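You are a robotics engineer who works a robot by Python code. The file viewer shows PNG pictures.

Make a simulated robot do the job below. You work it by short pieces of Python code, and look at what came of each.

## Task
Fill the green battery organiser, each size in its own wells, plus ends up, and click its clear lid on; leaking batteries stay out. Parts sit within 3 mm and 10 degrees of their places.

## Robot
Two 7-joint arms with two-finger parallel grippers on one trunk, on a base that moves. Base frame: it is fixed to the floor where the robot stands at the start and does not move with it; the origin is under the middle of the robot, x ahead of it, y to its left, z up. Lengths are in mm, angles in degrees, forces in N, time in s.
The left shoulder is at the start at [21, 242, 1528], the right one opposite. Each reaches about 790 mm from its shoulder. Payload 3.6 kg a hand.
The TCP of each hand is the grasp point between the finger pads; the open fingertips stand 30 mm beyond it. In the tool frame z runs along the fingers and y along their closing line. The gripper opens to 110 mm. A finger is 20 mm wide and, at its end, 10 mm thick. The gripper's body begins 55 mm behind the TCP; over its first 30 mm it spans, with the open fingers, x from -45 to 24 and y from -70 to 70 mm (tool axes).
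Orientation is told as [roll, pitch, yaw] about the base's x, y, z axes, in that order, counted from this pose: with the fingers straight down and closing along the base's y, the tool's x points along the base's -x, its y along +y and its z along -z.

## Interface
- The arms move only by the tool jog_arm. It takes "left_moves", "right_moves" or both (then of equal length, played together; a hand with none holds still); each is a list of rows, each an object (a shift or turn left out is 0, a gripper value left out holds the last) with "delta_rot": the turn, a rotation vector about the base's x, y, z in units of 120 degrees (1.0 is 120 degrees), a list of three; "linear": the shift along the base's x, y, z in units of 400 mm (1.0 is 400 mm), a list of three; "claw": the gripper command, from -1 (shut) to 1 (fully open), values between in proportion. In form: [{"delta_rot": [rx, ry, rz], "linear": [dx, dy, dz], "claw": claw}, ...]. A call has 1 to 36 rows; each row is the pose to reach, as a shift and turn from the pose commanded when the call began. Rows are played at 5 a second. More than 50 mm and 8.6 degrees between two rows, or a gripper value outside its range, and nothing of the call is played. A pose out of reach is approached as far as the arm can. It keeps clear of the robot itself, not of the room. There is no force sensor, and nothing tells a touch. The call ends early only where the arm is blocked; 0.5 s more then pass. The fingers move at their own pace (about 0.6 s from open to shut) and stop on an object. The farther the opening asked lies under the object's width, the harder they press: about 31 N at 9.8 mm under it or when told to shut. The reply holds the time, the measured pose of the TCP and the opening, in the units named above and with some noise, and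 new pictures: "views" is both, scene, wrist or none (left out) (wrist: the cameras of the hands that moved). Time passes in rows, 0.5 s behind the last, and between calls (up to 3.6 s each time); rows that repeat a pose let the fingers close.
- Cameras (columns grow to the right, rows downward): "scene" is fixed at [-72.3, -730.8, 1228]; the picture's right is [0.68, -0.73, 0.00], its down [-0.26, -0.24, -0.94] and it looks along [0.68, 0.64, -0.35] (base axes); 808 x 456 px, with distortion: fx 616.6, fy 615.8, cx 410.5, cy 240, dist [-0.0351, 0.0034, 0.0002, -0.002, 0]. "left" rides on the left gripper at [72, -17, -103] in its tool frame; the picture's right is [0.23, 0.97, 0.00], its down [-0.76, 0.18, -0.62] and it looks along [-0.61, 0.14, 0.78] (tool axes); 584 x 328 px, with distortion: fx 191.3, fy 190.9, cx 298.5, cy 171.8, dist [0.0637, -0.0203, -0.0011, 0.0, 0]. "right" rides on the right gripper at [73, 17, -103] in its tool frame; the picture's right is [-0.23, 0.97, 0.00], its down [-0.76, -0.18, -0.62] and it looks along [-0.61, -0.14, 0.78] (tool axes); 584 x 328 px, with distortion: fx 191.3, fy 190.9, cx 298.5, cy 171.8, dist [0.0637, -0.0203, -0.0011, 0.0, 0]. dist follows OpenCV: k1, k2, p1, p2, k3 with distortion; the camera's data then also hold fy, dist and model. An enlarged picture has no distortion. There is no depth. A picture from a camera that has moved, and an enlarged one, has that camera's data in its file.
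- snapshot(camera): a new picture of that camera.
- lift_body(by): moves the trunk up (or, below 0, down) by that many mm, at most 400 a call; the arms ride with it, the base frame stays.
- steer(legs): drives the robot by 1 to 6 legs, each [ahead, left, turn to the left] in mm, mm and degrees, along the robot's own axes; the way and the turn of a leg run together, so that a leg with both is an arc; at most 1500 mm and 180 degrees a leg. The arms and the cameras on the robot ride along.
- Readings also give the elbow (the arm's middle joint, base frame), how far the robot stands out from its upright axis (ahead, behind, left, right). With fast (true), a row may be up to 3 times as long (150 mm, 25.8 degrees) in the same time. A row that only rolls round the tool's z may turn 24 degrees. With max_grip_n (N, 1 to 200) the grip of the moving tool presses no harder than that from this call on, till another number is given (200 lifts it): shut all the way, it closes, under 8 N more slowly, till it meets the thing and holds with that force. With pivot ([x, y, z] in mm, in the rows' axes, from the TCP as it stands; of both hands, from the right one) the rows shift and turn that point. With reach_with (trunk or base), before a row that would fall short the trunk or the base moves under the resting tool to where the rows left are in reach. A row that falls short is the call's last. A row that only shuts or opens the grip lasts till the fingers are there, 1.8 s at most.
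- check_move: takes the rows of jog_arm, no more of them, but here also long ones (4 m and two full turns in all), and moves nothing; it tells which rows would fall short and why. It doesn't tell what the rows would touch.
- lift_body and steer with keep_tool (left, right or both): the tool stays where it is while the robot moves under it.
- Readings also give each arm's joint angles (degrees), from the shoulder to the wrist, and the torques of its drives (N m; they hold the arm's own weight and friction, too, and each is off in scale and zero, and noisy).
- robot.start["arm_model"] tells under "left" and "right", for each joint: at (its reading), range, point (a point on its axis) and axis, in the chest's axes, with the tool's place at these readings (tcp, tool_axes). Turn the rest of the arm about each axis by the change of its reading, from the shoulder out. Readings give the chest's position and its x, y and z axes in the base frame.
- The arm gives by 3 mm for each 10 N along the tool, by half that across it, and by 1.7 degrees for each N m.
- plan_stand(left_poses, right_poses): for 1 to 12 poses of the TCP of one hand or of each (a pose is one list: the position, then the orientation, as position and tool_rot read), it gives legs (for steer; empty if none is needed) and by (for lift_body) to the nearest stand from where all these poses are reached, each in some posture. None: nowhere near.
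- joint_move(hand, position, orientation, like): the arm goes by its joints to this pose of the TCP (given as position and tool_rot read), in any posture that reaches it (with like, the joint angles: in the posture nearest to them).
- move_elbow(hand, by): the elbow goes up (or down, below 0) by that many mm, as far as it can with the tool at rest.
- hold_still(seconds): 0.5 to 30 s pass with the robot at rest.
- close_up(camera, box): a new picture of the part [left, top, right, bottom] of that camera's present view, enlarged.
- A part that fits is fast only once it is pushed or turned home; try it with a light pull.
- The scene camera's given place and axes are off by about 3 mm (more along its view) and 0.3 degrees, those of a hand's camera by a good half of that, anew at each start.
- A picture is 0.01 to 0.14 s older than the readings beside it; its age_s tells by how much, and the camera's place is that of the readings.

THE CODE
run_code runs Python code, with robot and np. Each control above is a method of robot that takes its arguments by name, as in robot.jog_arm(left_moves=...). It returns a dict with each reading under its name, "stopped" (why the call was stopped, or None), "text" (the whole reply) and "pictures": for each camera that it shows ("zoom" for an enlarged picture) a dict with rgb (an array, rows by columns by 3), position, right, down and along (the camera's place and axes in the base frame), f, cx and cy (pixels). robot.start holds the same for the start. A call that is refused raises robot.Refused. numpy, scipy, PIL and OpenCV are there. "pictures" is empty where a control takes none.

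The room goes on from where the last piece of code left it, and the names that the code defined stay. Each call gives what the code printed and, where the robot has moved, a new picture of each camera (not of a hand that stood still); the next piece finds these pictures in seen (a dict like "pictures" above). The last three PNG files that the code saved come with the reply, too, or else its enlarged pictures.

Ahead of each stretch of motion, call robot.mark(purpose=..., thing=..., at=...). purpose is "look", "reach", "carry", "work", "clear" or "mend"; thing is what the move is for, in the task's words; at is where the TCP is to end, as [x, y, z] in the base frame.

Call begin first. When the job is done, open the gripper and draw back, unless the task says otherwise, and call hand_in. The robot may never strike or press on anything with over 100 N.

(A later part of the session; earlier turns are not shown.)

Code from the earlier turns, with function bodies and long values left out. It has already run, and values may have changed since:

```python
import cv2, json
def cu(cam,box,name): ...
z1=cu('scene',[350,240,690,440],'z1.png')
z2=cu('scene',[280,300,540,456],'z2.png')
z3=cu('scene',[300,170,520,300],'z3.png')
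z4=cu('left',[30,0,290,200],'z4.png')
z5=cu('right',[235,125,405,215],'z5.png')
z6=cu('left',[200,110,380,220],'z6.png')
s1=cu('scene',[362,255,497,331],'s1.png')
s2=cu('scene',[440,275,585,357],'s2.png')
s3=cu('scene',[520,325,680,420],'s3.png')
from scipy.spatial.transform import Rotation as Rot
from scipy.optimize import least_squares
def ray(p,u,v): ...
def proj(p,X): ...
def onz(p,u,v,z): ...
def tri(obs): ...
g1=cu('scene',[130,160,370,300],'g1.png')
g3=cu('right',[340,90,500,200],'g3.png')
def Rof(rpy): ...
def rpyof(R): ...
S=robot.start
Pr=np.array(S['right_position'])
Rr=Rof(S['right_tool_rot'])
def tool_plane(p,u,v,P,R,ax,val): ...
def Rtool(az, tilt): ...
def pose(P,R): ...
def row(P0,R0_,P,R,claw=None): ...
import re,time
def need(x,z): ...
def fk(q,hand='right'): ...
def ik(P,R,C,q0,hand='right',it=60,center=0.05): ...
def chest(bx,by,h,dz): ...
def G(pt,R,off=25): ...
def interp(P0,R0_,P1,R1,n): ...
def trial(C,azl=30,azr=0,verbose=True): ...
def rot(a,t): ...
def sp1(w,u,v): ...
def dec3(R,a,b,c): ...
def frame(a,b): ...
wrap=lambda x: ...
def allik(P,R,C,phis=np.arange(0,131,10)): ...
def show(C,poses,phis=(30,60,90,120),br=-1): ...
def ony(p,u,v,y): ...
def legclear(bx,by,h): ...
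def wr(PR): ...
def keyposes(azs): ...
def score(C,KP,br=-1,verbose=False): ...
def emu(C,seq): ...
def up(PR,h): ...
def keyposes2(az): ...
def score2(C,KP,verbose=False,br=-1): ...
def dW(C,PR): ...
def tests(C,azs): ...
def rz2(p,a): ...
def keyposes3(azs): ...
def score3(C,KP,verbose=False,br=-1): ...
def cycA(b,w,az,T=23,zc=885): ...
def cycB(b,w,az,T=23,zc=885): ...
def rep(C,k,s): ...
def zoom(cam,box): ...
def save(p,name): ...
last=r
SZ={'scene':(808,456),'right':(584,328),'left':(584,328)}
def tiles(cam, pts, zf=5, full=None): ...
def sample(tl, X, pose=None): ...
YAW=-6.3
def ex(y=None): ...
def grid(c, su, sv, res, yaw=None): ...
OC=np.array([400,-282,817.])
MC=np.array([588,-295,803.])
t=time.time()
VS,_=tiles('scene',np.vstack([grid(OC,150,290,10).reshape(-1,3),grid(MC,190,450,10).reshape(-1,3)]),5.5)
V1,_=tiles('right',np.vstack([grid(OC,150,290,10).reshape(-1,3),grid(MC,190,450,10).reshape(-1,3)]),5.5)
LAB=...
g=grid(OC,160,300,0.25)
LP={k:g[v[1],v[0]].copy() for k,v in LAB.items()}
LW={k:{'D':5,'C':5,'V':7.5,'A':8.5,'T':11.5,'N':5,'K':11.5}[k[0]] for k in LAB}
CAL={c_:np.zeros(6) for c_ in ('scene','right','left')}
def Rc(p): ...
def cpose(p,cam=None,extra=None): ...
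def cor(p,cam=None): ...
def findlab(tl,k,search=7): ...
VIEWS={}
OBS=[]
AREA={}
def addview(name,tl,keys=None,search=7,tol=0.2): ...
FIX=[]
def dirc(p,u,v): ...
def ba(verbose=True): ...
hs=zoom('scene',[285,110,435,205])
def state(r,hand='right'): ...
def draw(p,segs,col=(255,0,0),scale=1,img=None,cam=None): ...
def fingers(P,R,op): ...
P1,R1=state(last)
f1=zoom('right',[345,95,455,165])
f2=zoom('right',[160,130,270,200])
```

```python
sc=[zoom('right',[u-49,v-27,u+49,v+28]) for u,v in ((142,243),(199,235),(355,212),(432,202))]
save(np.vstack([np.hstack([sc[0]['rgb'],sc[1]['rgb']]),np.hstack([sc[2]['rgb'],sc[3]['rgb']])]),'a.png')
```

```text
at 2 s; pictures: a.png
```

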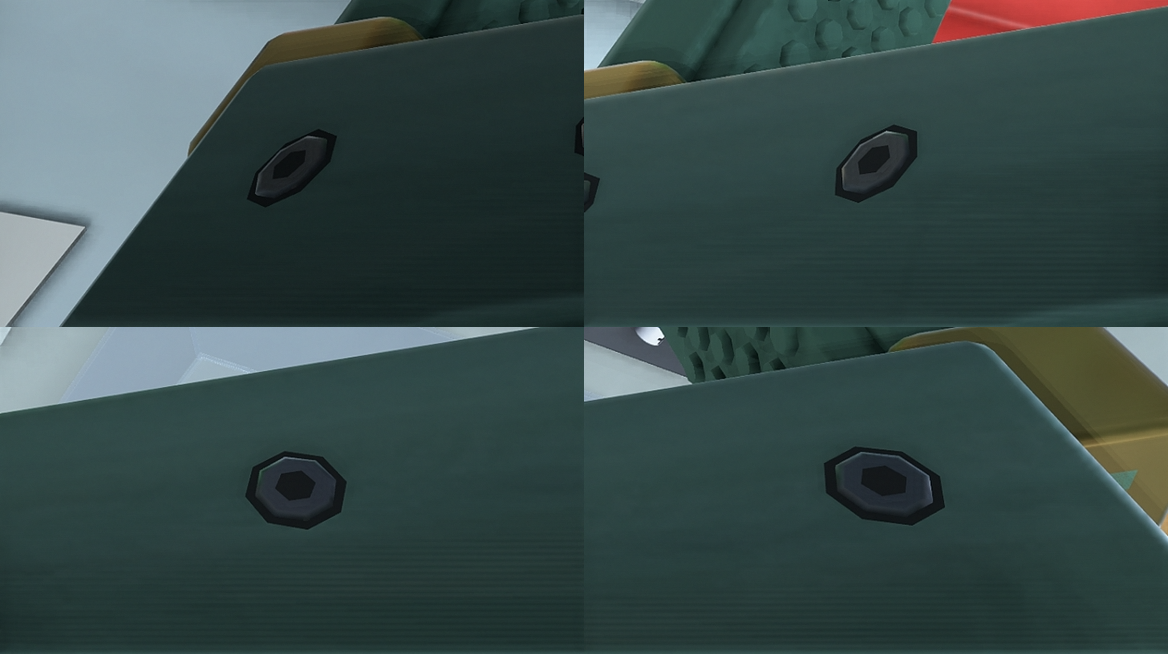

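```python
MNT=[]
def addmount(r,p):
    P,R=state(r);MNT.append((R.T@(p['position']-P),R.T@Rc(p)))
addmount(S,S['pictures']['right']);addmount(last,V1[0]);print(MNT)
def mount(): return np.mean([m_[0] for m_ in MNT],0),Rot.from_matrix([m_[1] for m_ in MNT]).mean().as_matrix()
def toolpose(p):
    t_,M=mount();R=Rot.from_matrix(Rc(p)@M.T).as_matrix();return p['position']-R@t_,R
TOBS=[]  # (camera, view giving the tool pose, feature, direction, sigma)
for p,uv,k in zip(sc,[(290,164),(290,160),(296,159),(300,154)],['-b','-a','+a','+b']): TOBS.append(('right',None,k,dirc(p,*uv),0.1))
for p,uv,k in [(f1,(158.5,80),'+p'),(f1,(158.5,195),'+m'),(f2,(322,66),'-p'),(f2,(370,156.7),'-m')]: TOBS.append(('right',None,k,dirc(p,*uv),0.3))
for uv,k in zip([(189,39),(269,42),(467.5,48.5),(550.5,51)],['+b','+a','-a','-b']): TOBS.append(('scene','R1',k,dirc(hs,*uv),0.2))
for uv,k in [((196,391),'+p'),((219,368),'+m'),((609,417),'-p')]: TOBS.append(('scene','R1',k,dirc(hs,*uv),0.5))
for uv,k in zip([(186.5,5),(228,17),(336,49),(386,64.5)],['+b','+a','-a','-b']): TOBS.append(('scene','R0',k,dirc(g1,*uv),0.25))
for uv,k in [((260,317),'+p'),((319.5,298),'+m')]: TOBS.append(('scene','R0',k,dirc(g1,*uv),0.5))
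TP=np.array([24,-60,25,45,57,10,30.])
def tfeat(k,tp):
    s=1 if k[0]=='+' else -1
    return np.array({'a':[tp[0],s*tp[2],tp[1]],'b':[tp[0],s*tp[3],tp[1]],'p':[tp[5],s*tp[4],tp[6]],'m':[-tp[5],s*tp[4],tp[6]]}[k[1]])
VE={}
def ba(verbose=True):
    global TP
    keys=list(LP);vs=[v for v in VIEWS if VIEWS[v]['cam']!='scene'];cams=list(CAL);t_,M=mount()
    ki={k:i for i,k in enumerate(keys)};vl=list(VIEWS);vi={v:i for i,v in enumerate(vl)}
    ov=np.array([vi[o[0]] for o in OBS]);ok=np.array([ki[o[1]] for o in OBS]);od=np.array([o[2] for o in OBS])
    VR=np.array([Rc(VIEWS[v]) for v in vl]);VP=np.array([VIEWS[v]['position'] for v in vl])
    def unpack(x):
        cal={c_:x[6*i:6*i+6] for i,c_ in enumerate(cams)};o=18
        pts=np.c_[x[o+1:o+1+2*len(keys)].reshape(-1,2),np.full(len(keys),x[o])];o+=1+2*len(keys)
        return cal,pts,x[o:o+7],{v:x[o+7+6*i:o+13+6*i] for i,v in enumerate(vs)}
    def res(x,raw=False):
        cal,pts,tp,ve=unpack(x)
        E=np.array([cal[VIEWS[v]['cam']]+ve.get(v,0) for v in vl])
        Pp=VP+np.einsum('nij,nj->ni',VR,E[:,:3]);Rp=VR@Rot.from_rotvec(E[:,3:],degrees=True).as_matrix()
        X=np.einsum('nji,nj->ni',Rp[ov],pts[ok]-Pp[ov]);r1=(X-od*(X*od).sum(1)[:,None])/0.08
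        tm=t_+M@cal['right'][:3];Mm=M@Rot.from_rotvec(cal['right'][3:],degrees=True).as_matrix();r2=[]
        for cam,v,k,d,sg in TOBS:
            X=Mm.T@(tfeat(k,tp)-tm)
            if cam=='scene': X=Rp[vi['S']].T@(Rp[vi[v]]@X+Pp[vi[v]]-Pp[vi['S']])
            r2.append((X-d*(X@d))/sg)
        if raw: return r1,np.array(r2)
        out=[r1.ravel(),np.ravel(r2),(tp[5:]-[10,30])/0.4,cal['scene']/[3,3,6,.3,.3,.3],cal['right']/[1.8,1.8,2.5,.18,.18,.18],cal['left']/[1.8,1.8,2.5,.18,.18,.18]]
        out+= [e/[.2,.2,.2,.06,.06,.06] for e in ve.values()]
        return np.concatenate(out)
    x0=np.r_[np.concatenate([CAL[c_] for c_ in cams]),LP[keys[0]][2],np.concatenate([LP[k][:2] for k in keys]),TP,np.concatenate([VE.get(v,np.zeros(6)) for v in vs])]
    s=least_squares(res,x0,loss='soft_l1',f_scale=3)
    cal,pts,TP,ve=unpack(s.x);CAL.update(cal);LP.update({k:pts[i] for i,k in enumerate(keys)});VE.update(ve)
    sd=np.sqrt(np.diag(np.linalg.inv(s.jac.T@s.jac)))
    if verbose:
        for i,c_ in enumerate(cams[:2]): print(c_,CAL[c_],'sd',sd[6*i:6*i+6])
        print('D1',LP['D1'],'K2',LP['K2'],'sd z,x,y',sd[18:21],'tool',TP);r1,r2=res(s.x,True)
        for v in vl[-6:]:
            e=np.linalg.norm(r1[ov==vi[v]],axis=1)*0.08
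            if len(e): print(v,len(e),'rms',np.sqrt(np.mean(e**2)).round(2),'max',np.max(e).round(2),ve.get(v))
        if verbose>1: print('tool',[round(float(np.linalg.norm(r_)*f[4]),2) for r_,f in zip(r2,TOBS)])
ba(2)
```

```text
[(array([  74.23,   13.68, -103.19]), array([[-0.23, -0.76, -0.61],
       [ 0.97, -0.18, -0.14],
       [-0.  , -0.63,  0.78]])), (array([  72.22,   15.28, -104.2 ]), array([[-0.23, -0.76, -0.61],
       [ 0.97, -0.18, -0.14],
       [-0.  , -0.62,  0.78]]))]
scene [ 1.16 -0.82 -2.81  0.32 -0.09  0.18] sd [0.84 0.56 1.22 0.03 0.07 0.04]
right [ 4.77 -0.63  1.84  0.12  0.15 -0.16] sd [0.12 0.32 0.53 0.06 0.05 0.05]
D1 [ 431.86 -172.89  820.11] K2 [ 324.22 -383.57  820.11] sd z,x,y [0.64 0.44 0.35] tool [ 23.93 -64.51  25.37  46.22  56.16   9.78  29.96]
S 20 rms 0.04 max 0.1 None
R1 10 rms 0.03 max 0.05 [-0.06  0.03 -0.03  0.03 -0.02  0.07]
R0 19 rms 0.04 max 0.06 [ 0.06 -0.06  0.01 -0.01  0.04 -0.08]
tool [0.01, 0.05, 0.01, 0.03, 0.17, 0.1, 0.22, 0.14, 0.08, 0.12, 0.1, 0.11, 0.66, 1.05, 0.4, 0.14, 0.15, 0.23, 0.13, 0.16, 0.34]
at 2 s; pictures: none, as the robot has not moved
```

```python
pl=robot.snapshot(camera='left')['pictures']['left']
for r_,ps in ((S,S['pictures']),(last,{'right':V1[0],'left':pl})):
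    Cp=np.array(r_['chest position']);CR=np.array(r_['chest axes']).T
    for h in ('left','right'):
        P,R=state(r_,h);p=ps[h];f,fr,_,_=fk(r_[h+'_joint angles'],h)
        print(h,'cam in tool',R.T@(p['position']-P),'rot',Rot.from_matrix(R.T@Rc(p)).as_rotvec(degrees=True),'fk-P',Cp+CR@f-P,'cam in fk',(CR@fr).T@(p['position']-Cp-CR@f))
print(seen['right']['position'],seen['left']['position'],pl['position'])
print(last['pictures'].keys())
```

```text
left cam in tool [  72.31  -17.27 -103.97] rot [-32.64 -26.01  73.77] fk-P [-0.9   0.04 -0.07] cam in fk [  71.28  -17.54 -104.1 ]
right cam in tool [  74.23   13.68 -103.19] rot [-27.64 -34.59  98.8 ] fk-P [-2.08 -0.8  -0.77] cam in fk [  71.88   14.48 -104.15]
left cam in tool [  73.75  -17.46 -104.37] rot [-32.53 -25.83  73.74] fk-P [-0.33  1.16  0.  ] cam in fk [  74.02  -18.65 -104.39]
right cam in tool [  72.22   15.28 -104.2 ] rot [-27.42 -34.52  98.77] fk-P [0.09 1.37 0.93] cam in fk [  72.99   14.25 -103.26]
[ 357.1 -202.9 1151.8] [ 373.9   78.5 1254.1] [ 373.9   78.5 1254.1]
dict_keys(['scene'])
at 2 s; pictures: none, as the robot has not moved
```

```python
gm=grid(MC,200,460,0.33)
def reray(tl,X):
    p=tl[0];d=Rc(p).T@(X-p['position']);c_=cpose(p);return c_['position'],Rc(c_)@d/np.linalg.norm(d)
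def atz(od,z): o,d=od;return o+d*(z-o[2])/d[2]
# mat corners
print('mat nl',tri([(cor(z1),38,135),(cor(V1[0]),*proj(V1[0],gm[594,61])[0])]))
print('mat fl',tri([(cor(s1),532,95),(cor(V1[0]),*proj(V1[0],gm[15,55])[0])]))
print('mat fr',tri([(cor(s3),775,196),(cor(V1[0]),*proj(V1[0],gm[4,1366])[0])]))
ZM=803.
DIM={'AA':(7.1,50),'AAA':(5.15,44),'C':(12.9,49.5),'D':(16.8,61),'N':(5.9,30)}
ini={'F1':('AA',121,533,-1),'F2':('N',238,505,1),'F3':('AAA',346,528,1),'F5':('AA',574,532,1),'F7':('AAA',777,525,1),'F8':('AA',892,530,1),'F9':('N',1000,495,-1),'F10':('AAA',1106,521,1),'F12':('AA',1319,526,1),
'B1':('C',122,203,-1),'B2':('AA',260,222,1),'B4':('D',531,205,-1),'B5':('AAA',655,215,1),'B7':('C',898,203,1),'B9':('AA',1153,211,-1),'B10':('D',1320,205,1),'F4':('AA',451,530,-1),'B6':('AA',765,210,-1)}
BAT={}
YAW=float(np.degrees(np.arctan2(*(LP['AA1']-LP['AA6'])[1::-1]))-90);print('yaw',YAW)
eu,ev=ex()
for k,(ty,u,v,sg) in ini.items():
    r_,L=DIM[ty];e=atz(reray(V1,gm[v,u]),ZM+r_)
    BAT[k]=dict(ty=ty,c=e+eu*L/2,yaw=YAW,sg=sg,r=r_,L=L)
def cyl_edges(c_,ax,r_,L,o,n=40):
    ax=ax/np.linalg.norm(ax);a1=np.cross(ax,[0,0,1.]) if abs(ax[2])<0.9 else np.cross(ax,[1.,0,0]);a1/=np.linalg.norm(a1);a2=np.cross(ax,a1)
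    w=o-c_;wp=w-ax*(w@ax);D=np.linalg.norm(wp);f=wp/D;s_=np.cross(ax,f);th=np.arccos(min(r_/D,1));segs=[]
    for s in (1,-1):
        nn=f*np.cos(th)+s*s_*np.sin(th);segs.append(c_+r_*nn+np.linspace(-L/2,L/2,n)[:,None]*ax)
    for s in (1,-1):
        vis=s*(w@ax)>L/2;tt=np.linspace(-np.pi,np.pi,n) if vis else np.linspace(-th,th,n//2)
        segs.append(c_+s*L/2*ax+r_*(np.cos(tt)[:,None]*f+np.sin(tt)[:,None]*s_))
    return segs
def bsegs(b,o): return cyl_edges(b['c'],ex(b['yaw'])[0],b['r'],b['L'],o)
def overlay(p,keys=None,scale=1.5):
    o=cpose(p)['position'];return draw(p,[s for k in (keys or BAT) for s in bsegs(BAT[k],o)],scale=scale)
save(overlay(s1),'a.png');save(overlay(s2),'b.png');save(overlay(s3),'c.png')
```

```text
mat nl (array([512.82, -71.38, 801.98]), [0.0, 0.0])
mat fl (array([718.  , -87.  , 789.85]), [3.3, 3.3])
mat fr (array([ 660.03, -518.39,  802.11]), [0.0, 0.0])
yaw -5.62268797363771
at 2 s; pictures: a.png, b.png, c.png
```

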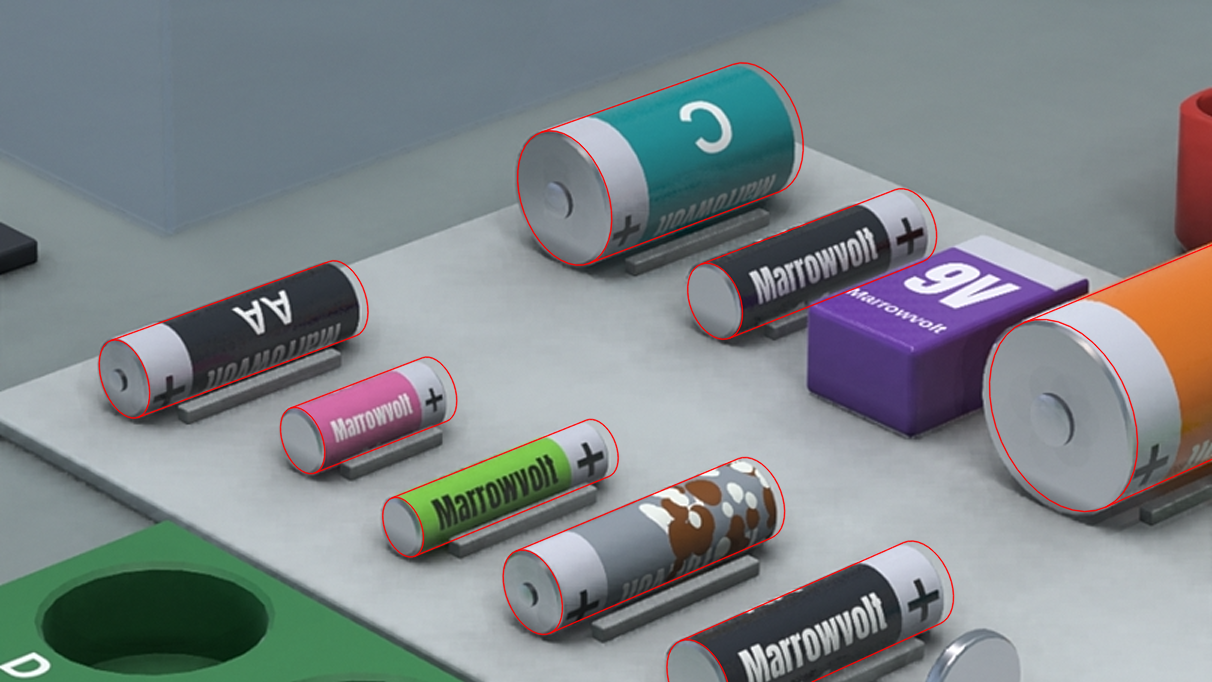

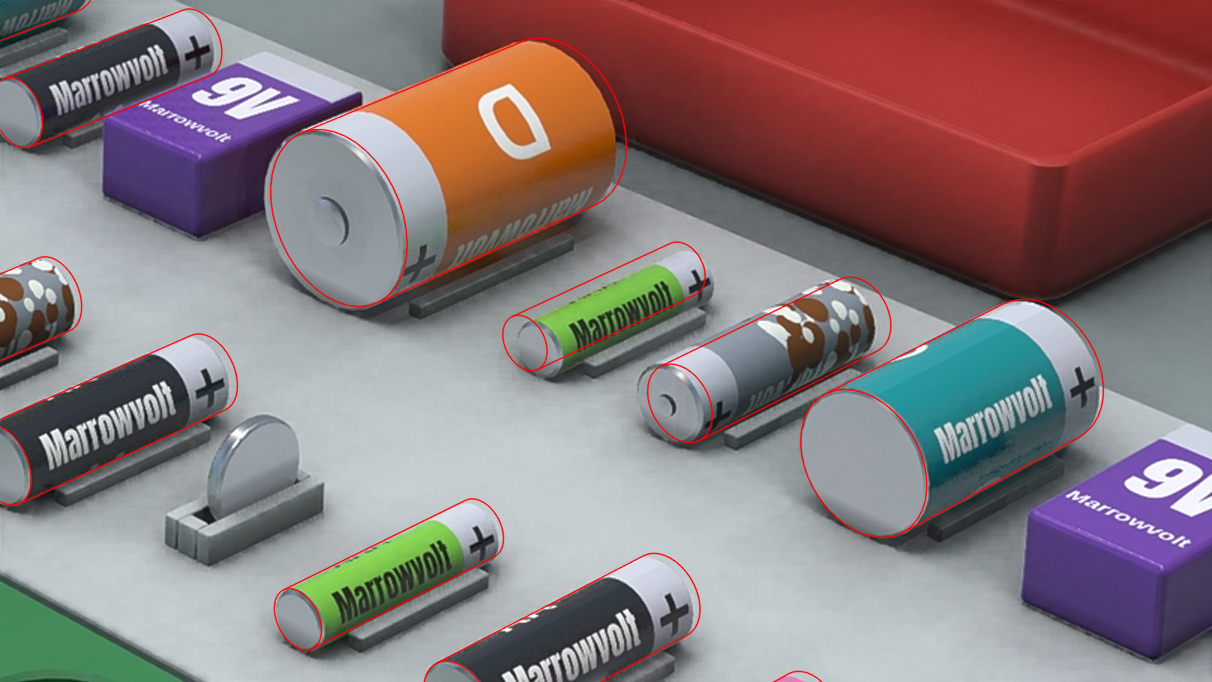

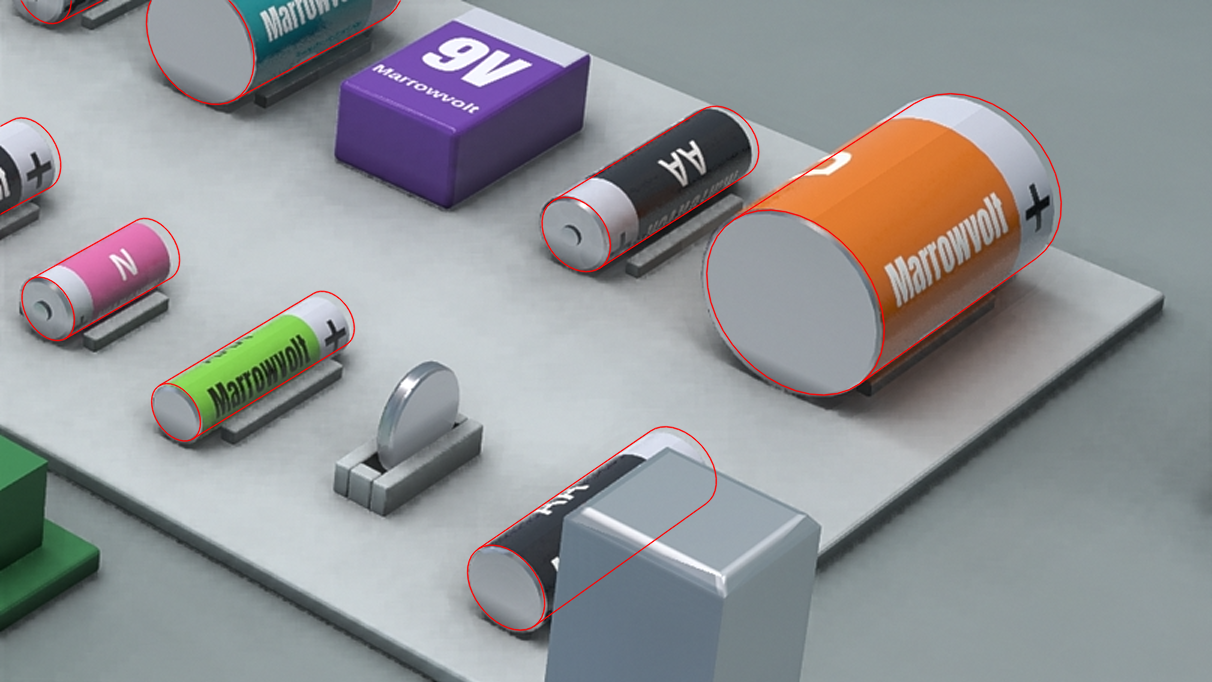

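```python
def edge_obs(tl,segs,rng,pose=None,minc=6):
    # for each model point: the strongest colour edge across the outline; returns the ray plane through it
    cp=pose or cpose(tl[0]);o=cp['position'];out=[]
    ts=np.arange(-rng-0.3,rng+0.31,0.06);allX=[];meta=[]
    for si,s in enumerate(segs):
        s=np.array(s);tg=np.gradient(s,axis=0);v=s-o;v/=np.linalg.norm(v,axis=1)[:,None]
        n=np.cross(tg,v);nn=np.linalg.norm(n,axis=1);n/=nn[:,None]+1e-9
        for i in range(1,len(s)-1): allX.append(s[i]+ts[:,None]*n[i]);meta.append((si,i,n[i]))
    X=np.array(allX);im,ok=sample(tl,X,cp)
    im=cv2.GaussianBlur(im,(0,0),sigmaX=2.0,sigmaY=0.01);gr=np.linalg.norm(im[:,4:]-im[:,:-4],axis=2)
    gr=gr*np.exp(-0.5*(ts[2:-2]/(rng*0.9))**2)
    for j,(si,i,n) in enumerate(meta):
        if not ok[j].all(): continue
        g_=gr[j,3:-3];k=g_.argmax()
        if g_[k]<minc or k in (0,len(g_)-1): continue
        d_=0.5*(g_[k-1]-g_[k+1])/(g_[k-1]-2*g_[k]+g_[k+1]-1e-9)
        Xe=X[j,k+5]+d_*0.06*n;v=Xe-o;v/=np.linalg.norm(v);m_=n-v*(n@v);m_/=np.linalg.norm(m_)
        out.append((si,i,Xe,m_))
    return out
def fitmodel(model,x0,sig,views,rngs=(2.0,1.0,0.6),mask=None):
    x=np.array(x0,float);sig=np.array(sig,float);x0=x.copy()
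    for rng in rngs:
        data=[]
        for tl,pose in views:
            cp=pose or cpose(tl[0]);ob=edge_obs(tl,model(x,cp['position']),rng,cp)
            if mask is not None: ob=[o_ for o_ in ob if mask(o_[2],cp['position'],tl)]
            if ob: data.append((cp['position'],ob,np.array([o_[2] for o_ in ob]),np.array([o_[3] for o_ in ob])))
        def res(x):
            out=[]
            for o,ob,Xe,m_ in data:
                sg=model(x,o);Pm=np.array([sg[si][min(i,len(sg[si])-1)] for si,i,_,_ in ob]);out.append(((Pm-Xe)*m_).sum(1)/0.15)
            return np.r_[np.concatenate(out),2*(x-x0)/sig]
        s=least_squares(lambda y:(lambda r_:np.r_[np.sign(r_[:-len(x)])*np.sqrt(np.log1p(r_[:-len(x)]**2)),r_[-len(x):]])(res(y)),x,x_scale=np.minimum(sig,1),diff_step=None)
        x=s.x
    r_=np.abs(res(x)[:-len(x)])*0.15
    return x,(len(r_),round(float((r_<0.25).mean()),2))
def fitbat(k,views,sz=2,sd=1,rngs=(2.0,1.0,0.6)):
    b=BAT[k];mdl=lambda x,o:cyl_edges(x[:3],ex(x[3])[0],x[4],x[5],o)
    x,q=fitmodel(mdl,np.r_[b['c'],b['yaw'],b['r'],b['L']],[5,5,sz,3,sd*0.5,sd*2],[(v,None) for v in views],rngs)
    return x,q
BAT['B5']['c']+=-ev*2.5
t=time.time()
for k,b in BAT.items():
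    b['L']=DIM[b['ty']][1]-1.5;b['c'][:2]-=eu[:2]*0.7;b['c'][2]-=0.7
    x,q=fitbat(k,[VS,V1]);b.update(c=x[:3],yaw=x[3],r=x[4],L=x[5])
    print(k,b['ty'],x,'floor',round(x[2]-x[4],2),'u,v',round((x[:3]-MC)@eu,1),round((x[:3]-MC)@ev,1),q)
print(time.time()-t)
```

```text
F1 AA [550.02 -98.4  810.21  -6.16   7.47  47.72] floor 802.74 u,v -57.1 191.9 (244, 0.72)
F2 N [ 545.68 -134.89  808.93   -5.27    5.72   27.77] floor 803.21 u,v -57.8 155.2 (258, 0.83)
F3 AAA [ 542.4  -168.99  808.23   -5.46    4.98   42.01] floor 803.25 u,v -57.7 120.9 (255, 0.82)
F5 AA [ 535.47 -242.33  809.91   -5.53    7.13   47.95] floor 802.78 u,v -57.4 47.3 (260, 0.88)
F7 AAA [ 528.9  -308.4   807.97   -5.4     5.13   42.23] floor 802.83 u,v -57.5 -19.1 (257, 0.9)
F8 AA [ 525.54 -344.29  809.83   -5.62    7.15   47.96] floor 802.68 u,v -57.3 -55.2 (258, 0.88)
F9 N [ 523.4  -379.32  808.56   -5.63    5.99   27.57] floor 802.57 u,v -56.0 -90.2 (264, 0.91)
F10 AAA [ 518.5  -414.36  808.03   -5.55    5.2    42.19] floor 802.83 u,v -57.5 -125.6 (259, 0.89)
F12 AA [ 512.09 -481.36  809.93   -5.69    7.21   48.1 ] floor 802.72 u,v -57.3 -192.9 (221, 0.92)
B1 C [ 650.45 -110.98  815.67   -5.68   13.08   47.44] floor 802.59 u,v 44.1 189.3 (258, 0.85)
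B2 AA [ 645.18 -152.32  810.16   -5.19    6.94   48.07] floor 803.22 u,v 42.9 147.6 (251, 0.78)
B4 D [ 637.79 -239.35  819.93   -5.6    17.12   59.11] floor 802.81 u,v 44.1 60.3 (262, 0.95)
B5 AAA [ 632.78 -281.91  807.46   -5.54    5.07   43.61] floor 802.39 u,v 43.3 17.4 (157, 0.8)
B7 C [ 625.21 -354.54  815.5    -5.77   12.94   48.62] floor 802.56 u,v 42.9 -55.6 (251, 0.75)
B9 AA [ 618.74 -438.08  809.88   -5.57    7.2    47.93] floor 802.68 u,v 44.6 -139.4 (257, 0.86)
B10 D [ 612.8  -483.89  819.82   -5.62   17.09   59.21] floor 802.74 u,v 43.2 -185.5 (263, 0.95)
F4 AA [ 539.98 -203.72  809.57   -6.08    7.44   47.1 ] floor 802.13 u,v -56.7 86.1 (237, 0.68)
B6 AA [ 630.88 -313.    808.98   -5.92    7.77   47.16] floor 801.21 u,v 44.4 -13.7 (163, 0.75)
3.299626588821411
at 2 s; pictures: none, as the robot has not moved
```

```python
ZM=802.75;ZT=LP['D1'][2]
g=grid([LP['AA3'][0]+21,LP['AA3'][1]-24,ZT],160,300,0.25);OC=g[g.shape[0]//2,g.shape[1]//2]
def circ(c_,r_,n=60): tt=np.linspace(0,2*np.pi,n);return np.array(c_)+r_*np.c_[np.cos(tt),np.sin(tt),0*tt]
def wellmodel(x,o):
    a_=circ([x[0],x[1],ZT],x[2]);b_=circ([x[0],x[1],ZT-x[3]],x[2]-x[3])
    v=o-np.array([x[0],x[1],ZT])
    if np.hypot(*v[:2])>0.8*v[2]:
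        t0=np.arctan2(v[1],v[0]);tt=np.linspace(t0+np.pi-1.1,t0+np.pi+1.1,25);b_=np.array([x[0],x[1],ZT-x[3]])+(x[2]-x[3])*np.c_[np.cos(tt),np.sin(tt),0*tt]
    return [a_,b_]
WO={}
for k in LAB:
    if k[0] in 'VK': continue
    du,r_={'D':(25,18.8),'C':(25,14.7),'A':(19.3,8.8),'T':(19.5,6.8),'N':(19.5,7.6)}[k[0]]
    c_=LP[k]+eu*du
    x,q=fitmodel(wellmodel,[c_[0],c_[1],r_,1.1],[1,1,.3,.15],[(VS,None),(V1,None)],(0.7,0.45,0.4))
    d=np.r_[x[:2],ZT]-LP[k];WO[k]=np.array([d@eu,d@ev]);print(k,x,WO[k],'u,v',round((np.r_[x[:2],ZT]-OC)@eu,2),round((np.r_[x[:2],ZT]-OC)@ev,2),q)
im=np.maximum(sample(V1,g,cpose(V1[0]))[0],0);im2,ok=sample(VS,g,cpose(VS[0]));save(im2.astype(np.uint8),'a.png');save(im.astype(np.uint8),'b.png')
```

```text
D1 [ 456.54 -175.67   18.7     1.06] [24.84 -0.35] u,v 44.32 106.18 (187, 1.0)
D2 [ 451.84 -224.31   18.71    1.08] [24.92 -0.36] u,v 44.41 57.32 (181, 0.99)
C1 [ 447.55 -268.92   14.69    1.09] [25.   -0.49] u,v 44.5 12.5 (189, 0.98)
C2 [ 443.57 -309.49   14.74    1.1 ] [25.05 -0.43] u,v 44.52 -28.26 (182, 0.99)
AA1 [ 408.95 -168.29    8.8     1.08] [19.37 -0.26] u,v -3.77 108.87 (189, 0.99)
AA2 [ 404.71 -211.56    8.84    1.1 ] [19.39 -0.09] u,v -3.75 65.39 (185, 1.0)
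AA3 [ 400.47 -254.8     8.8     1.09] [19.39 -0.01] u,v -3.73 21.94 (195, 0.99)
AA4 [ 396.31 -298.04    8.81    1.1 ] [19.5   0.01] u,v -3.64 -21.49 (189, 0.99)
AA5 [ 392.08 -341.32    8.88    1.15] [19.5   0.04] u,v -3.61 -64.99 (152, 0.97)
AA6 [ 387.44 -384.77    8.76    1.04] [19.18 -0.11] u,v -3.97 -108.68 (77, 1.0)
T1 [ 366.55 -158.49    6.79    1.07] [20.34 -0.13] u,v -46.92 114.47 (191, 0.99)
T2 [ 363.4  -190.51    6.77    1.12] [20.34 -0.29] u,v -46.92 82.29 (196, 0.96)
T3 [ 360.32 -222.56    6.77    1.1 ] [20.36 -0.26] u,v -46.85 50.09 (191, 0.96)
T4 [ 356.7  -254.89    6.69    0.97] [19.95 -0.4 ] u,v -47.29 17.56 (104, 0.9)
N1 [ 353.66 -286.82    7.51    1.03] [19.81 -0.4 ] u,v -47.18 -14.52 (76, 0.97)
N2 [ 350.52 -318.84    7.49    1.03] [19.84 -0.33] u,v -47.17 -46.69 (78, 0.99)
at 2 s; pictures: a.png, b.png
```

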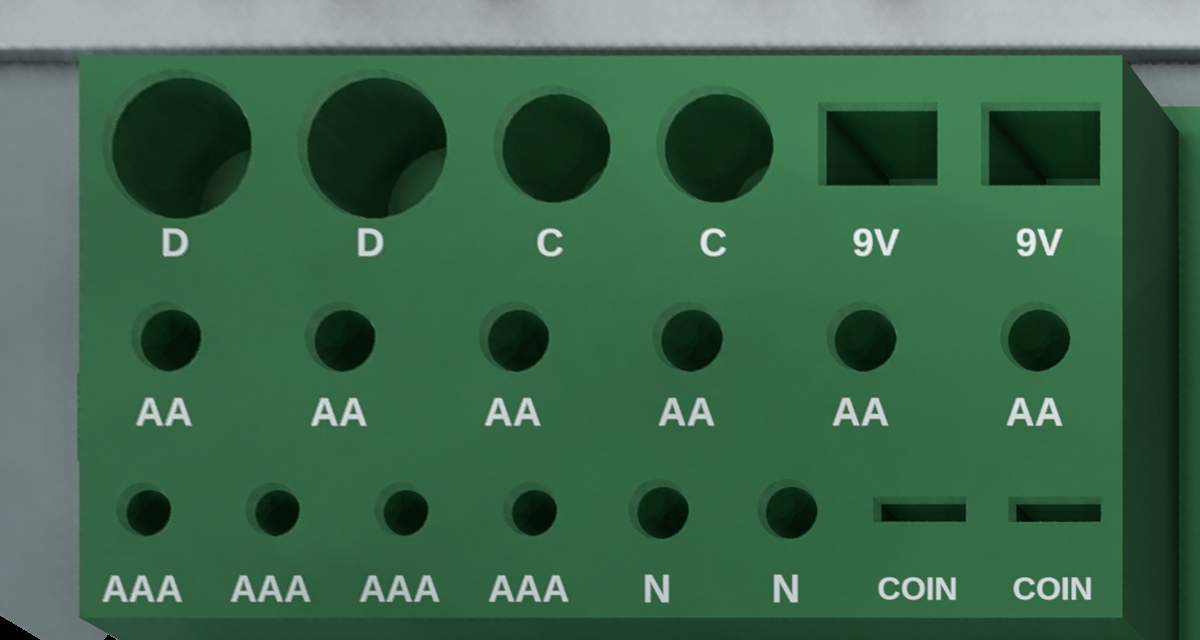

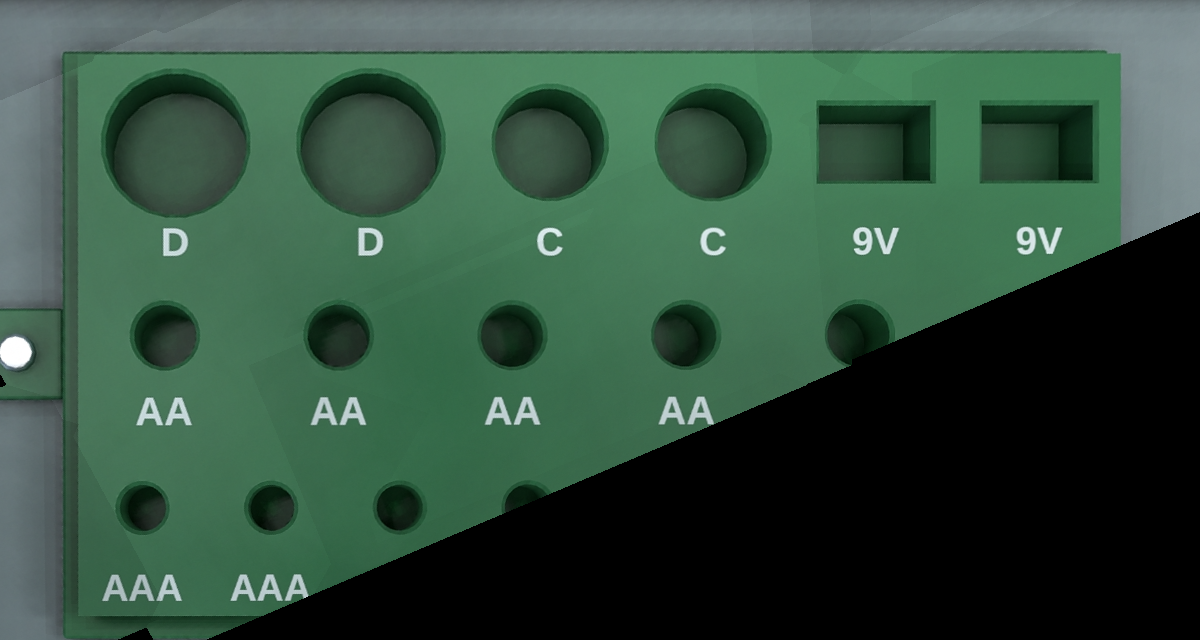

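```python
def rect(c_,a_,b_,n=16):
    cs=[np.array(c_)+sa*a_+sb*b_ for sa,sb in ((1,1),(1,-1),(-1,-1),(-1,1),(1,1))]
    return [np.linspace(cs[i],cs[i+1],n) for i in range(4)]
ZL=LP['D1'][2]
def wm2(x,o):
    global ZT
    ZT=x[4];return wellmodel(x,o)
for k in ('D1','D2','C1','AA2'):
    c_=LP[k]+eu*WO[k][0];r_={'D':18.7,'C':14.7,'A':8.8}[k[0]]
    x,q=fitmodel(wm2,[c_[0],c_[1],r_,1.1,ZL],[1,1,.3,.15,1],[(VS,None),(V1,None)],(0.5,0.4));print(k,x,x[4]-ZL)
ZT=ZL-0.3
for k in LAB:
    if k[0] in 'VK':
        du,hu,hv={'V':(25,10.4,14.9),'K':(20.1,3.2,11.6)}[k[0]];c_=LP[k]+eu*du
        x,q=fitmodel(lambda x,o:rect([x[0],x[1],ZT],eu*x[2],ev*x[3]),[c_[0],c_[1],hu,hv],[1,1,.2,.2],[(VS,None),(V1,None)],(0.6,0.4,0.35))
    else:
        c_=LP[k]+eu*WO[k][0];r_={'D':18.7,'C':14.7,'A':8.8,'T':6.8,'N':7.6}[k[0]]
        x,q=fitmodel(wellmodel,[c_[0],c_[1],r_,1.1],[1,1,.1,.05],[(VS,None),(V1,None)],(0.5,0.4))
    d=np.r_[x[:2],ZT]-LP[k];WO[k]=np.array([d@eu,d@ev]);print(k,x,WO[k],'u,v',round((np.r_[x[:2],ZT]-OC)@eu,2),round((np.r_[x[:2],ZT]-OC)@ev,2),q)
def box_edges(c_,A,h,o,n=20):
    # A: columns are the box axes, h: half sizes; visible edges only
    w=A.T@(o-c_);vis={(i,s):s*w[i]>h[i] for i in range(3) for s in (1,-1)};segs=[]
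    for i in range(3):
        j,k=(i+1)%3,(i+2)%3
        for sj in (1,-1):
            for sk in (1,-1):
                if vis[j,sj]!=vis[k,sk]:
                    m_=c_+sj*h[j]*A[:,j]+sk*h[k]*A[:,k];segs.append(np.linspace(m_-(h[i]-1)*A[:,i],m_+(h[i]-1)*A[:,i],n))
    return segs
def Az(y): return Rot.from_euler('z',y,degrees=True).as_matrix()
for k,v in (('B3',106),('B8',-98.5)):
    c_=MC+eu*43.6+ev*v;c_[2]=ZM+8.7
    x,q=fitmodel(lambda x,o:box_edges(x[:3],Az(x[3]),x[4:7],o),np.r_[c_,YAW,23,13.1,8.6],[4,4,1,2,2,.5,.5],[(VS,None),(V1,None)],(2.5,1.5,0.7))
    print(k,x,(x[:3]-MC)@eu,(x[:3]-MC)@ev,q);BAT[k]=dict(ty='9V',c=x[:3],yaw=x[3],sg=1,h=x[4:7],r=x[5],L=2*x[4])
for k,v in (('F6',13.5),('F11',-158.5)):
    c_=MC+eu*-56.7+ev*v;c_[2]=ZM+10
    x,q=fitmodel(lambda x,o:cyl_edges(x[:3],ex(x[3])[1],x[4],x[5],o),np.r_[c_,YAW,10,3.2],[4,4,3,2,.3,.2],[(VS,None),(V1,None)],(2.5,1.5,0.7),mask=lambda X,o,tl:X[2]>ZM+7)
    print(k,x,(x[:3]-MC)@eu,(x[:3]-MC)@ev,q);BAT[k]=dict(ty='coin',c=x[:3],yaw=x[3],r=x[4],L=x[5])
def bsegs(b,o):
    if b['ty']=='9V': return box_edges(b['c'],Az(b['yaw']),b['h'],o)
    return cyl_edges(b['c'],ex(b['yaw'])[b['ty']=='coin'],b['r'],b['L'],o)
save(overlay(s2,['B3','B8','F6','F11']),'a.png');save(overlay(s3,['B3','B8','F6','F11']),'b.png')
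```

```text
D1 [ 456.62 -175.61   18.69    1.02  819.91] -0.19371730440855117
D2 [ 451.92 -224.28   18.7     1.03  819.9 ] -0.2061337032512256
C1 [ 447.64 -268.91   14.69    1.03  819.81] -0.29516288914203415
AA2 [ 404.77 -211.52    8.83    1.04  819.86] -0.2470325798980184
D1 [ 456.68 -175.58   18.71    1.04] [24.96 -0.25] u,v 44.44 106.28 (189, 0.98)
D2 [ 451.96 -224.26   18.72    1.05] [25.03 -0.3 ] u,v 44.52 57.38 (182, 0.99)
C1 [ 447.65 -268.9    14.71    1.06] [25.09 -0.47] u,v 44.6 12.53 (181, 0.99)
C2 [ 443.66 -309.5    14.73    1.06] [25.14 -0.43] u,v 44.6 -28.26 (184, 0.98)
V1 [ 439.71 -350.09   10.42   14.95] [24.98 -0.65] u,v 44.65 -69.04 (111, 1.0)
V2 [ 435.77 -390.68   10.42   14.92] [25.02 -0.59] u,v 44.71 -109.83 (110, 0.98)
AA1 [ 409.03 -168.2     8.81    1.05] [19.45 -0.16] u,v -3.7 108.96 (188, 0.99)
AA2 [ 404.79 -211.51    8.84    1.06] [19.46 -0.03] u,v -3.68 65.45 (189, 0.99)
AA3 [ 400.55 -254.79    8.8     1.05] [19.47  0.01] u,v -3.66 21.96 (195, 0.99)
AA4 [ 396.37 -298.06    8.81    1.06] [19.57 -0.01] u,v -3.57 -21.52 (189, 0.99)
AA5 [ 392.18 -341.35    8.83    1.07] [19.61  0.02] u,v -3.5 -65.0 (154, 0.99)
AA6 [ 387.78 -384.5     8.79    1.07] [19.5   0.19] u,v -3.65 -108.38 (77, 1.0)
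T1 [ 366.61 -158.39    6.8     1.05] [20.39 -0.03] u,v -46.88 114.57 (191, 0.99)
T2 [ 363.5  -190.43    6.79    1.06] [20.42 -0.2 ] u,v -46.84 82.38 (195, 0.99)
T3 [ 360.4  -222.53    6.8     1.06] [20.43 -0.22] u,v -46.78 50.13 (191, 0.99)
T4 [ 357.2  -254.52    6.82    1.07] [20.42  0.02] u,v -46.82 17.98 (124, 0.99)
N1 [ 353.99 -286.49    7.55    1.08] [20.09 -0.03] u,v -46.89 -14.15 (77, 0.99)
N2 [ 350.85 -318.53    7.54    1.07] [20.13  0.01] u,v -46.88 -46.34 (78, 0.99)
K1 [ 347.63 -351.48    3.16   11.61] [20.12  0.4 ] u,v -46.84 -79.45 (54, 1.0)
K2 [ 344.28 -385.14    3.16   11.58] [20.11  0.4 ] u,v -46.88 -113.27 (56, 1.0)
B3 [ 638.36 -191.8   811.54   -5.25   24.42   12.67    8.43] 40.00497628885207 107.63760092396048 (167, 0.89)
B8 [ 620.48 -398.97  811.56   -5.59   22.35   12.79    8.25] 42.51151352098778 -100.28670597643783 (213, 0.98)
F6 [ 534.65 -276.07  812.71   -5.17    9.84    2.96] -54.94518769502149 13.615674860896908 (149, 0.84)
F11 [ 518.25 -446.48  812.25   -6.01    9.98    3.1 ] -54.57272374369491 -157.58010645024927 (151, 0.83)
at 2 s; pictures: a.png, b.png
```

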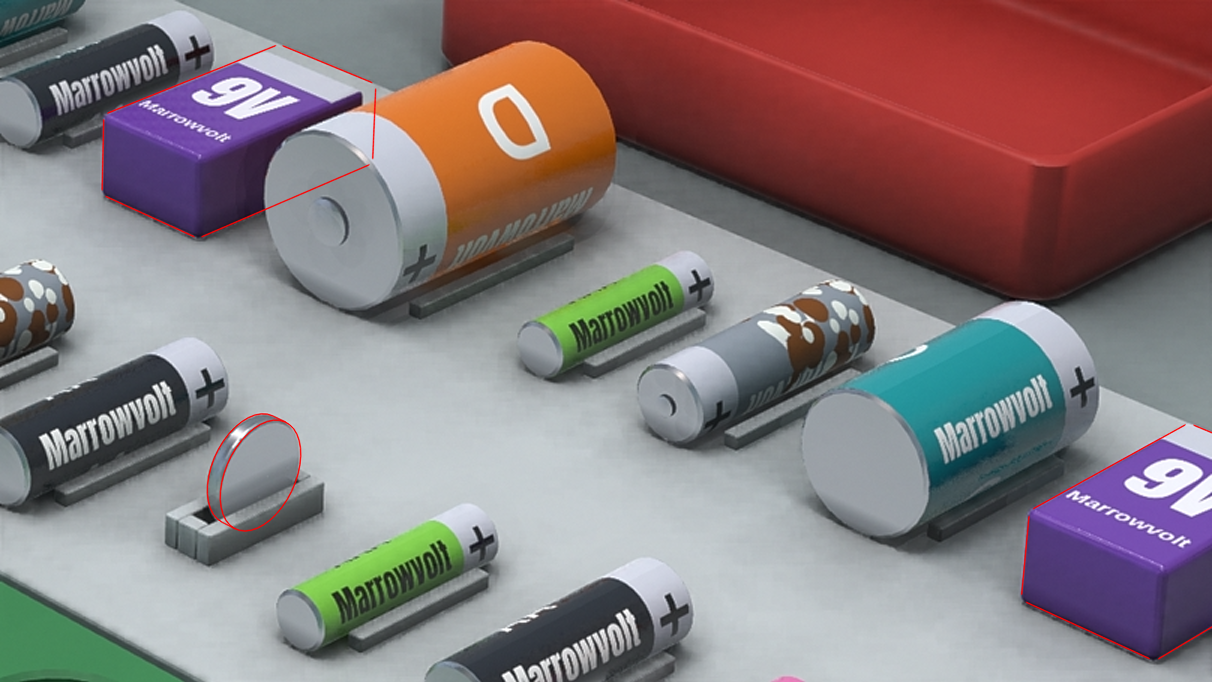

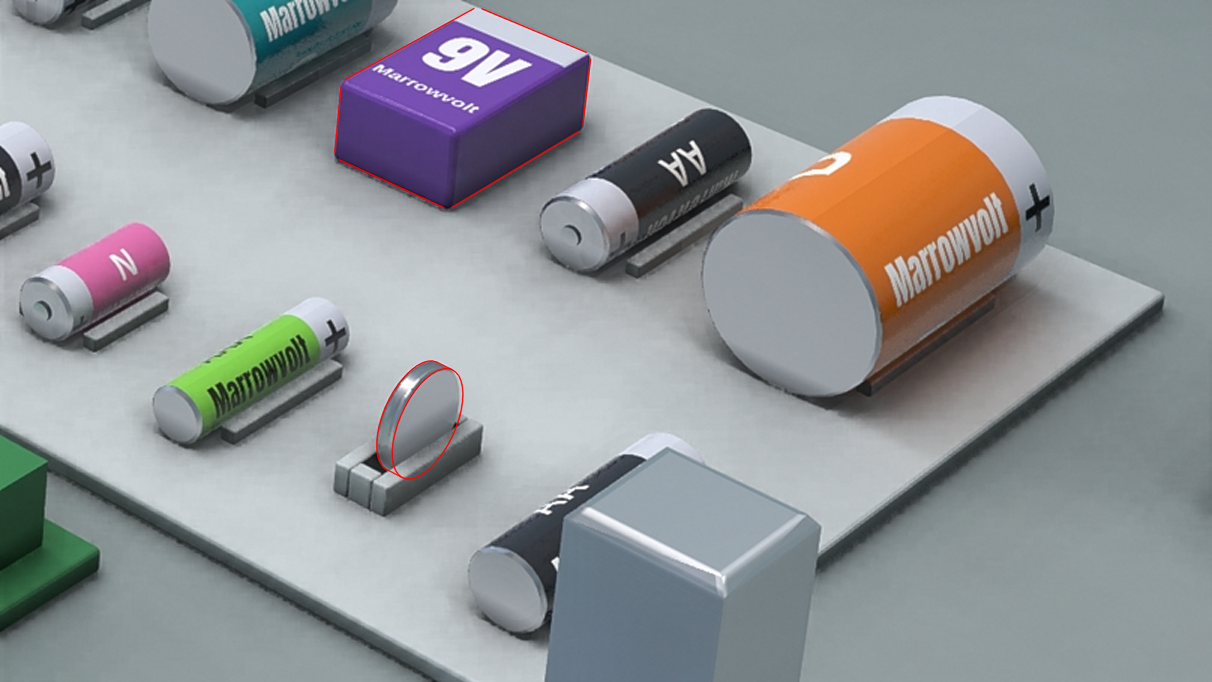

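```python
def well(k): 
    y=float(np.degrees(np.arctan2(*(LP['AA1']-LP['AA6'])[1::-1]))-90);a_,b_=ex(y)
    return LP[k]+a_*WO[k][0]+b_*WO[k][1]-[0,0,0.3]
WRAD={'D':17.65,'C':13.65,'A':7.75,'T':5.75,'N':6.5}
cp=cpose(V1[0]);o=cp['position']
for k in ('D1','D2','C1','C2','AA1','AA2','AA3','AA4','T2','T3'):
    w=well(k);v=w-o;t0=np.arctan2(v[1],v[0]);tt=np.linspace(t0-0.6,t0+0.6,15);ds=np.arange(3,24,0.1)
    X=w+WRAD[k[0]]*np.c_[np.cos(tt),np.sin(tt),0*tt][:,None,:]-ds[None,:,None]*[0,0,1.]
    im=sample(V1,X,cp)[0][...,0].mean(0);gr=np.convolve(im,np.r_[np.ones(8),-np.ones(8)],'same');gr[:25]=0;gr[-10:]=0
    print(k,'depth',ds[gr.argmax()].round(1),gr.max().round(0))
q=cor(s1)
for top,bot in (((186,409),(186,422)),((600,627),(600,640)),((453,544),(453,557)),((635,260),(635,274))):
    b_=onz(q,bot[0]/1.5,bot[1]/1.5,ZM);o_,d_=ray(q,top[0]/1.5,top[1]/1.5);t_=np.hypot(*(b_-o_)[:2])/np.hypot(*d_[:2]);print('rail end u,v',(b_-MC)@eu,(b_-MC)@ev,'h',(o_+d_*t_)[2]-ZM)
for uv in ((340,363),(757,574),(597,500),(768,223)): b_=onz(q,uv[0]/1.5,uv[1]/1.5,ZM);print('far end',(b_-MC)@eu,(b_-MC)@ev)
q=cor(s3)
top,bot=(385,489),(385,515)
b_=onz(q,bot[0]/1.5,bot[1]/1.5,ZM);o_,d_=ray(q,top[0]/1.5,top[1]/1.5);t_=np.hypot(*(b_-o_)[:2])/np.hypot(*d_[:2]);print('holder',(b_-MC)@eu,(b_-MC)@ev,'h',(o_+d_*t_)[2]-ZM)
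```

```text
D1 depth 16.0 144.0
D2 depth 15.7 167.0
C1 depth 15.7 166.0
C2 depth 15.7 176.0
AA1 depth 16.4 7.0
AA2 depth 16.0 9.0
AA3 depth 15.7 24.0
AA4 depth 15.8 53.0
T2 depth 22.6 5.0
T3 depth 5.5 4.0
rail end u,v -74.10295441620434 183.42333483636983 h 2.5140076733162005
rail end u,v -74.15683347899821 77.10659589410261 h 2.355520822330959
rail end u,v -72.81941664673306 114.4042672236688 h 2.4133250804898125
rail end u,v 26.89957363066916 176.37311633801914 h 2.8401122099697886
far end -38.564260754769236 183.68334568422748
far end -39.34686537448041 76.53311911710927
far end -40.827846525421286 113.73135072505217
far end 61.483486750257 176.47795920946453
holder -69.98343795291822 -162.46273963866088 h 5.017823989961016
at 2 s; pictures: none, as the robot has not moved
```

```python
from scipy.ndimage import gaussian_filter1d
LOG=[];CMD=None
def azt(R):
    az=np.degrees(np.arctan2(R[0,1],-R[1,1]));M=Az(-az)@R
    return az,np.degrees(np.arctan2(M[0,2],-M[2,2]))
def look():
    p=robot.snapshot(camera='right')['pictures']['right'];p['cam']='right';return p
def now(): return toolpose(look())
def plan(start,wps,off=25,v=40,w=8.0,acc=3,blend=0.7,slow=0.0):
    # wps: (grasp point, az, tilt); corners are rounded; speeds in mm and degrees a row
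    P0,R0_=start;a0,t0=azt(R0_);a0=wps[0][1]+wrap(a0-wps[0][1]);E=R0_@Rtool(a0,t0).T;ev_=Rot.from_matrix(E).as_rotvec()
    K=np.array([np.r_[P0+off*R0_[:,2],a0,t0]]+[np.r_[g_,a_,t_] for g_,a_,t_ in wps])
    def P_(k,f=0): R=Rot.from_rotvec(ev_*f).as_matrix()@Rtool(k[3],k[4]);return k[:3]-off*R[:,2],R
    def cost(k0,k1):
        (p0,r0),(p1,r1)=P_(k0),P_(k1);return max(np.linalg.norm(p1-p0)/v,np.degrees(np.arccos(np.clip((np.trace(r1@r0.T)-1)/2,-1,1)))/w,1e-4)
    L=np.r_[0,np.cumsum([sum(cost(a_+(b_-a_)*i/6,a_+(b_-a_)*(i+1)/6) for i in range(6)) for a_,b_ in zip(K[:-1],K[1:])])]
    n=max(int(L[-1]/0.08),8);s=np.linspace(0,L[-1],n);D=np.stack([np.interp(s,L,K[:,j]) for j in range(5)],1)
    if len(K)>2:
        sg=blend/(s[1]-s[0]);pad=min(int(4*sg)+1,n-1)
        Dp=np.vstack([2*D[0]-D[pad:0:-1],D,2*D[-1]-D[-2:-pad-2:-1]]);D=gaussian_filter1d(Dp,sg,axis=0,mode='nearest')[pad:pad+n];D[0]=K[0];D[-1]=K[-1]
    c=np.r_[0,np.cumsum([cost(D[i],D[i+1]) for i in range(n-1)])];tot=c[-1]
    N=max(int(np.ceil(tot+acc-1)),1);i=np.arange(N)+0.5;vel=np.minimum(1,np.minimum(i/acc+0.15,(N-i)/acc+0.05))
    while vel.sum()<tot: N+=1;i=np.arange(N)+0.5;vel=np.minimum(1,np.minimum(i/acc+0.15,(N-i)/acc+0.05))
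    sc_=np.cumsum(vel)/vel.sum()*tot
    return [P_(np.array([np.interp(x,c,D[:,j]) for j in range(5)]),1-x/tot) for x in sc_]
def mkrows(start,poses,ops=None):
    rows=[]
    for i,(P,R) in enumerate(poses):
        o_=None if ops is None else ops[i]
        rows.append(row(start[0],start[1],P,R,None if o_ is None else np.clip(o_/55-1,-1,1)))
    return rows
def play(start,poses,ops=None,check=True,**kw):
    global last,CMD
    rows=mkrows(start,poses,ops);assert len(rows)<=36,len(rows)
    if check:
        tx=robot.check_move(right_moves=rows)['text']
        if 'every row' not in tx: raise RuntimeError(tx)
    last=robot.jog_arm(right_moves=rows,**kw)
    if CMD is None: CMD=start
    CMD=(CMD[0]+poses[-1][0]-start[0],poses[-1][1]@start[1].T@CMD[1])
    p=look();addmount(last,p);P,R=toolpose(p)
    LOG.append(dict(cmd=CMD,cam=p['position'],camR=Rc(p),read=state(last),q=last['right_joint angles'],tq=last['right_joint torques'],op=last['right_opening'],t=last['clock']))
    print('t',last['clock'],'rows',len(rows),'miss',P-poses[-1][0],Rot.from_matrix(R@poses[-1][1].T).as_rotvec(degrees=True),'op',last['right_opening'],'q',np.round(last['right_joint angles']).astype(int),'chest z',last['chest position'][2],last['stopped'] or '')
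    if 'short' in last['text']: print(last['text'])
    return last
TILT=23
GR={'D':(13,25,40),'C':(11,25,32),'AA':(8.5,27.5,22),'AAA':(8,29.4,19),'N':(7,28.6,20),'9V':(10,26,32.5)}  # grasp from plus end, tool z, opening
def pickpose(k):
    b=BAT[k];sg,off,op=GR[b['ty']];a_=ex(b['yaw'])[0]*b['sg']
    return b['c']+a_*(b['L']/2-sg),b['yaw']+(0 if b['sg']>0 else -180),off,op
gp,az,off,op=pickpose('B4');print(gp,az)
st=now();ps=plan(st,[(gp+[0,0,75],az,-TILT)],off)
robot.mark(purpose='reach',thing='D battery',at=ps[-1][0].tolist())
play(st,ps,[110+(op-110)*min(1,(i+1)/5) for i in range(len(ps))])
```

```text
[ 621.31 -237.73  819.93] -185.59897257904586
t 4.7 rows 9 miss [-0.56 -0.86 -1.11] [-0.02  0.02 -0.05] op 40.1 q [  1  41 -37  73  27 -49  84] chest z 1528.1
at 5 s; pictures: scene, right
```

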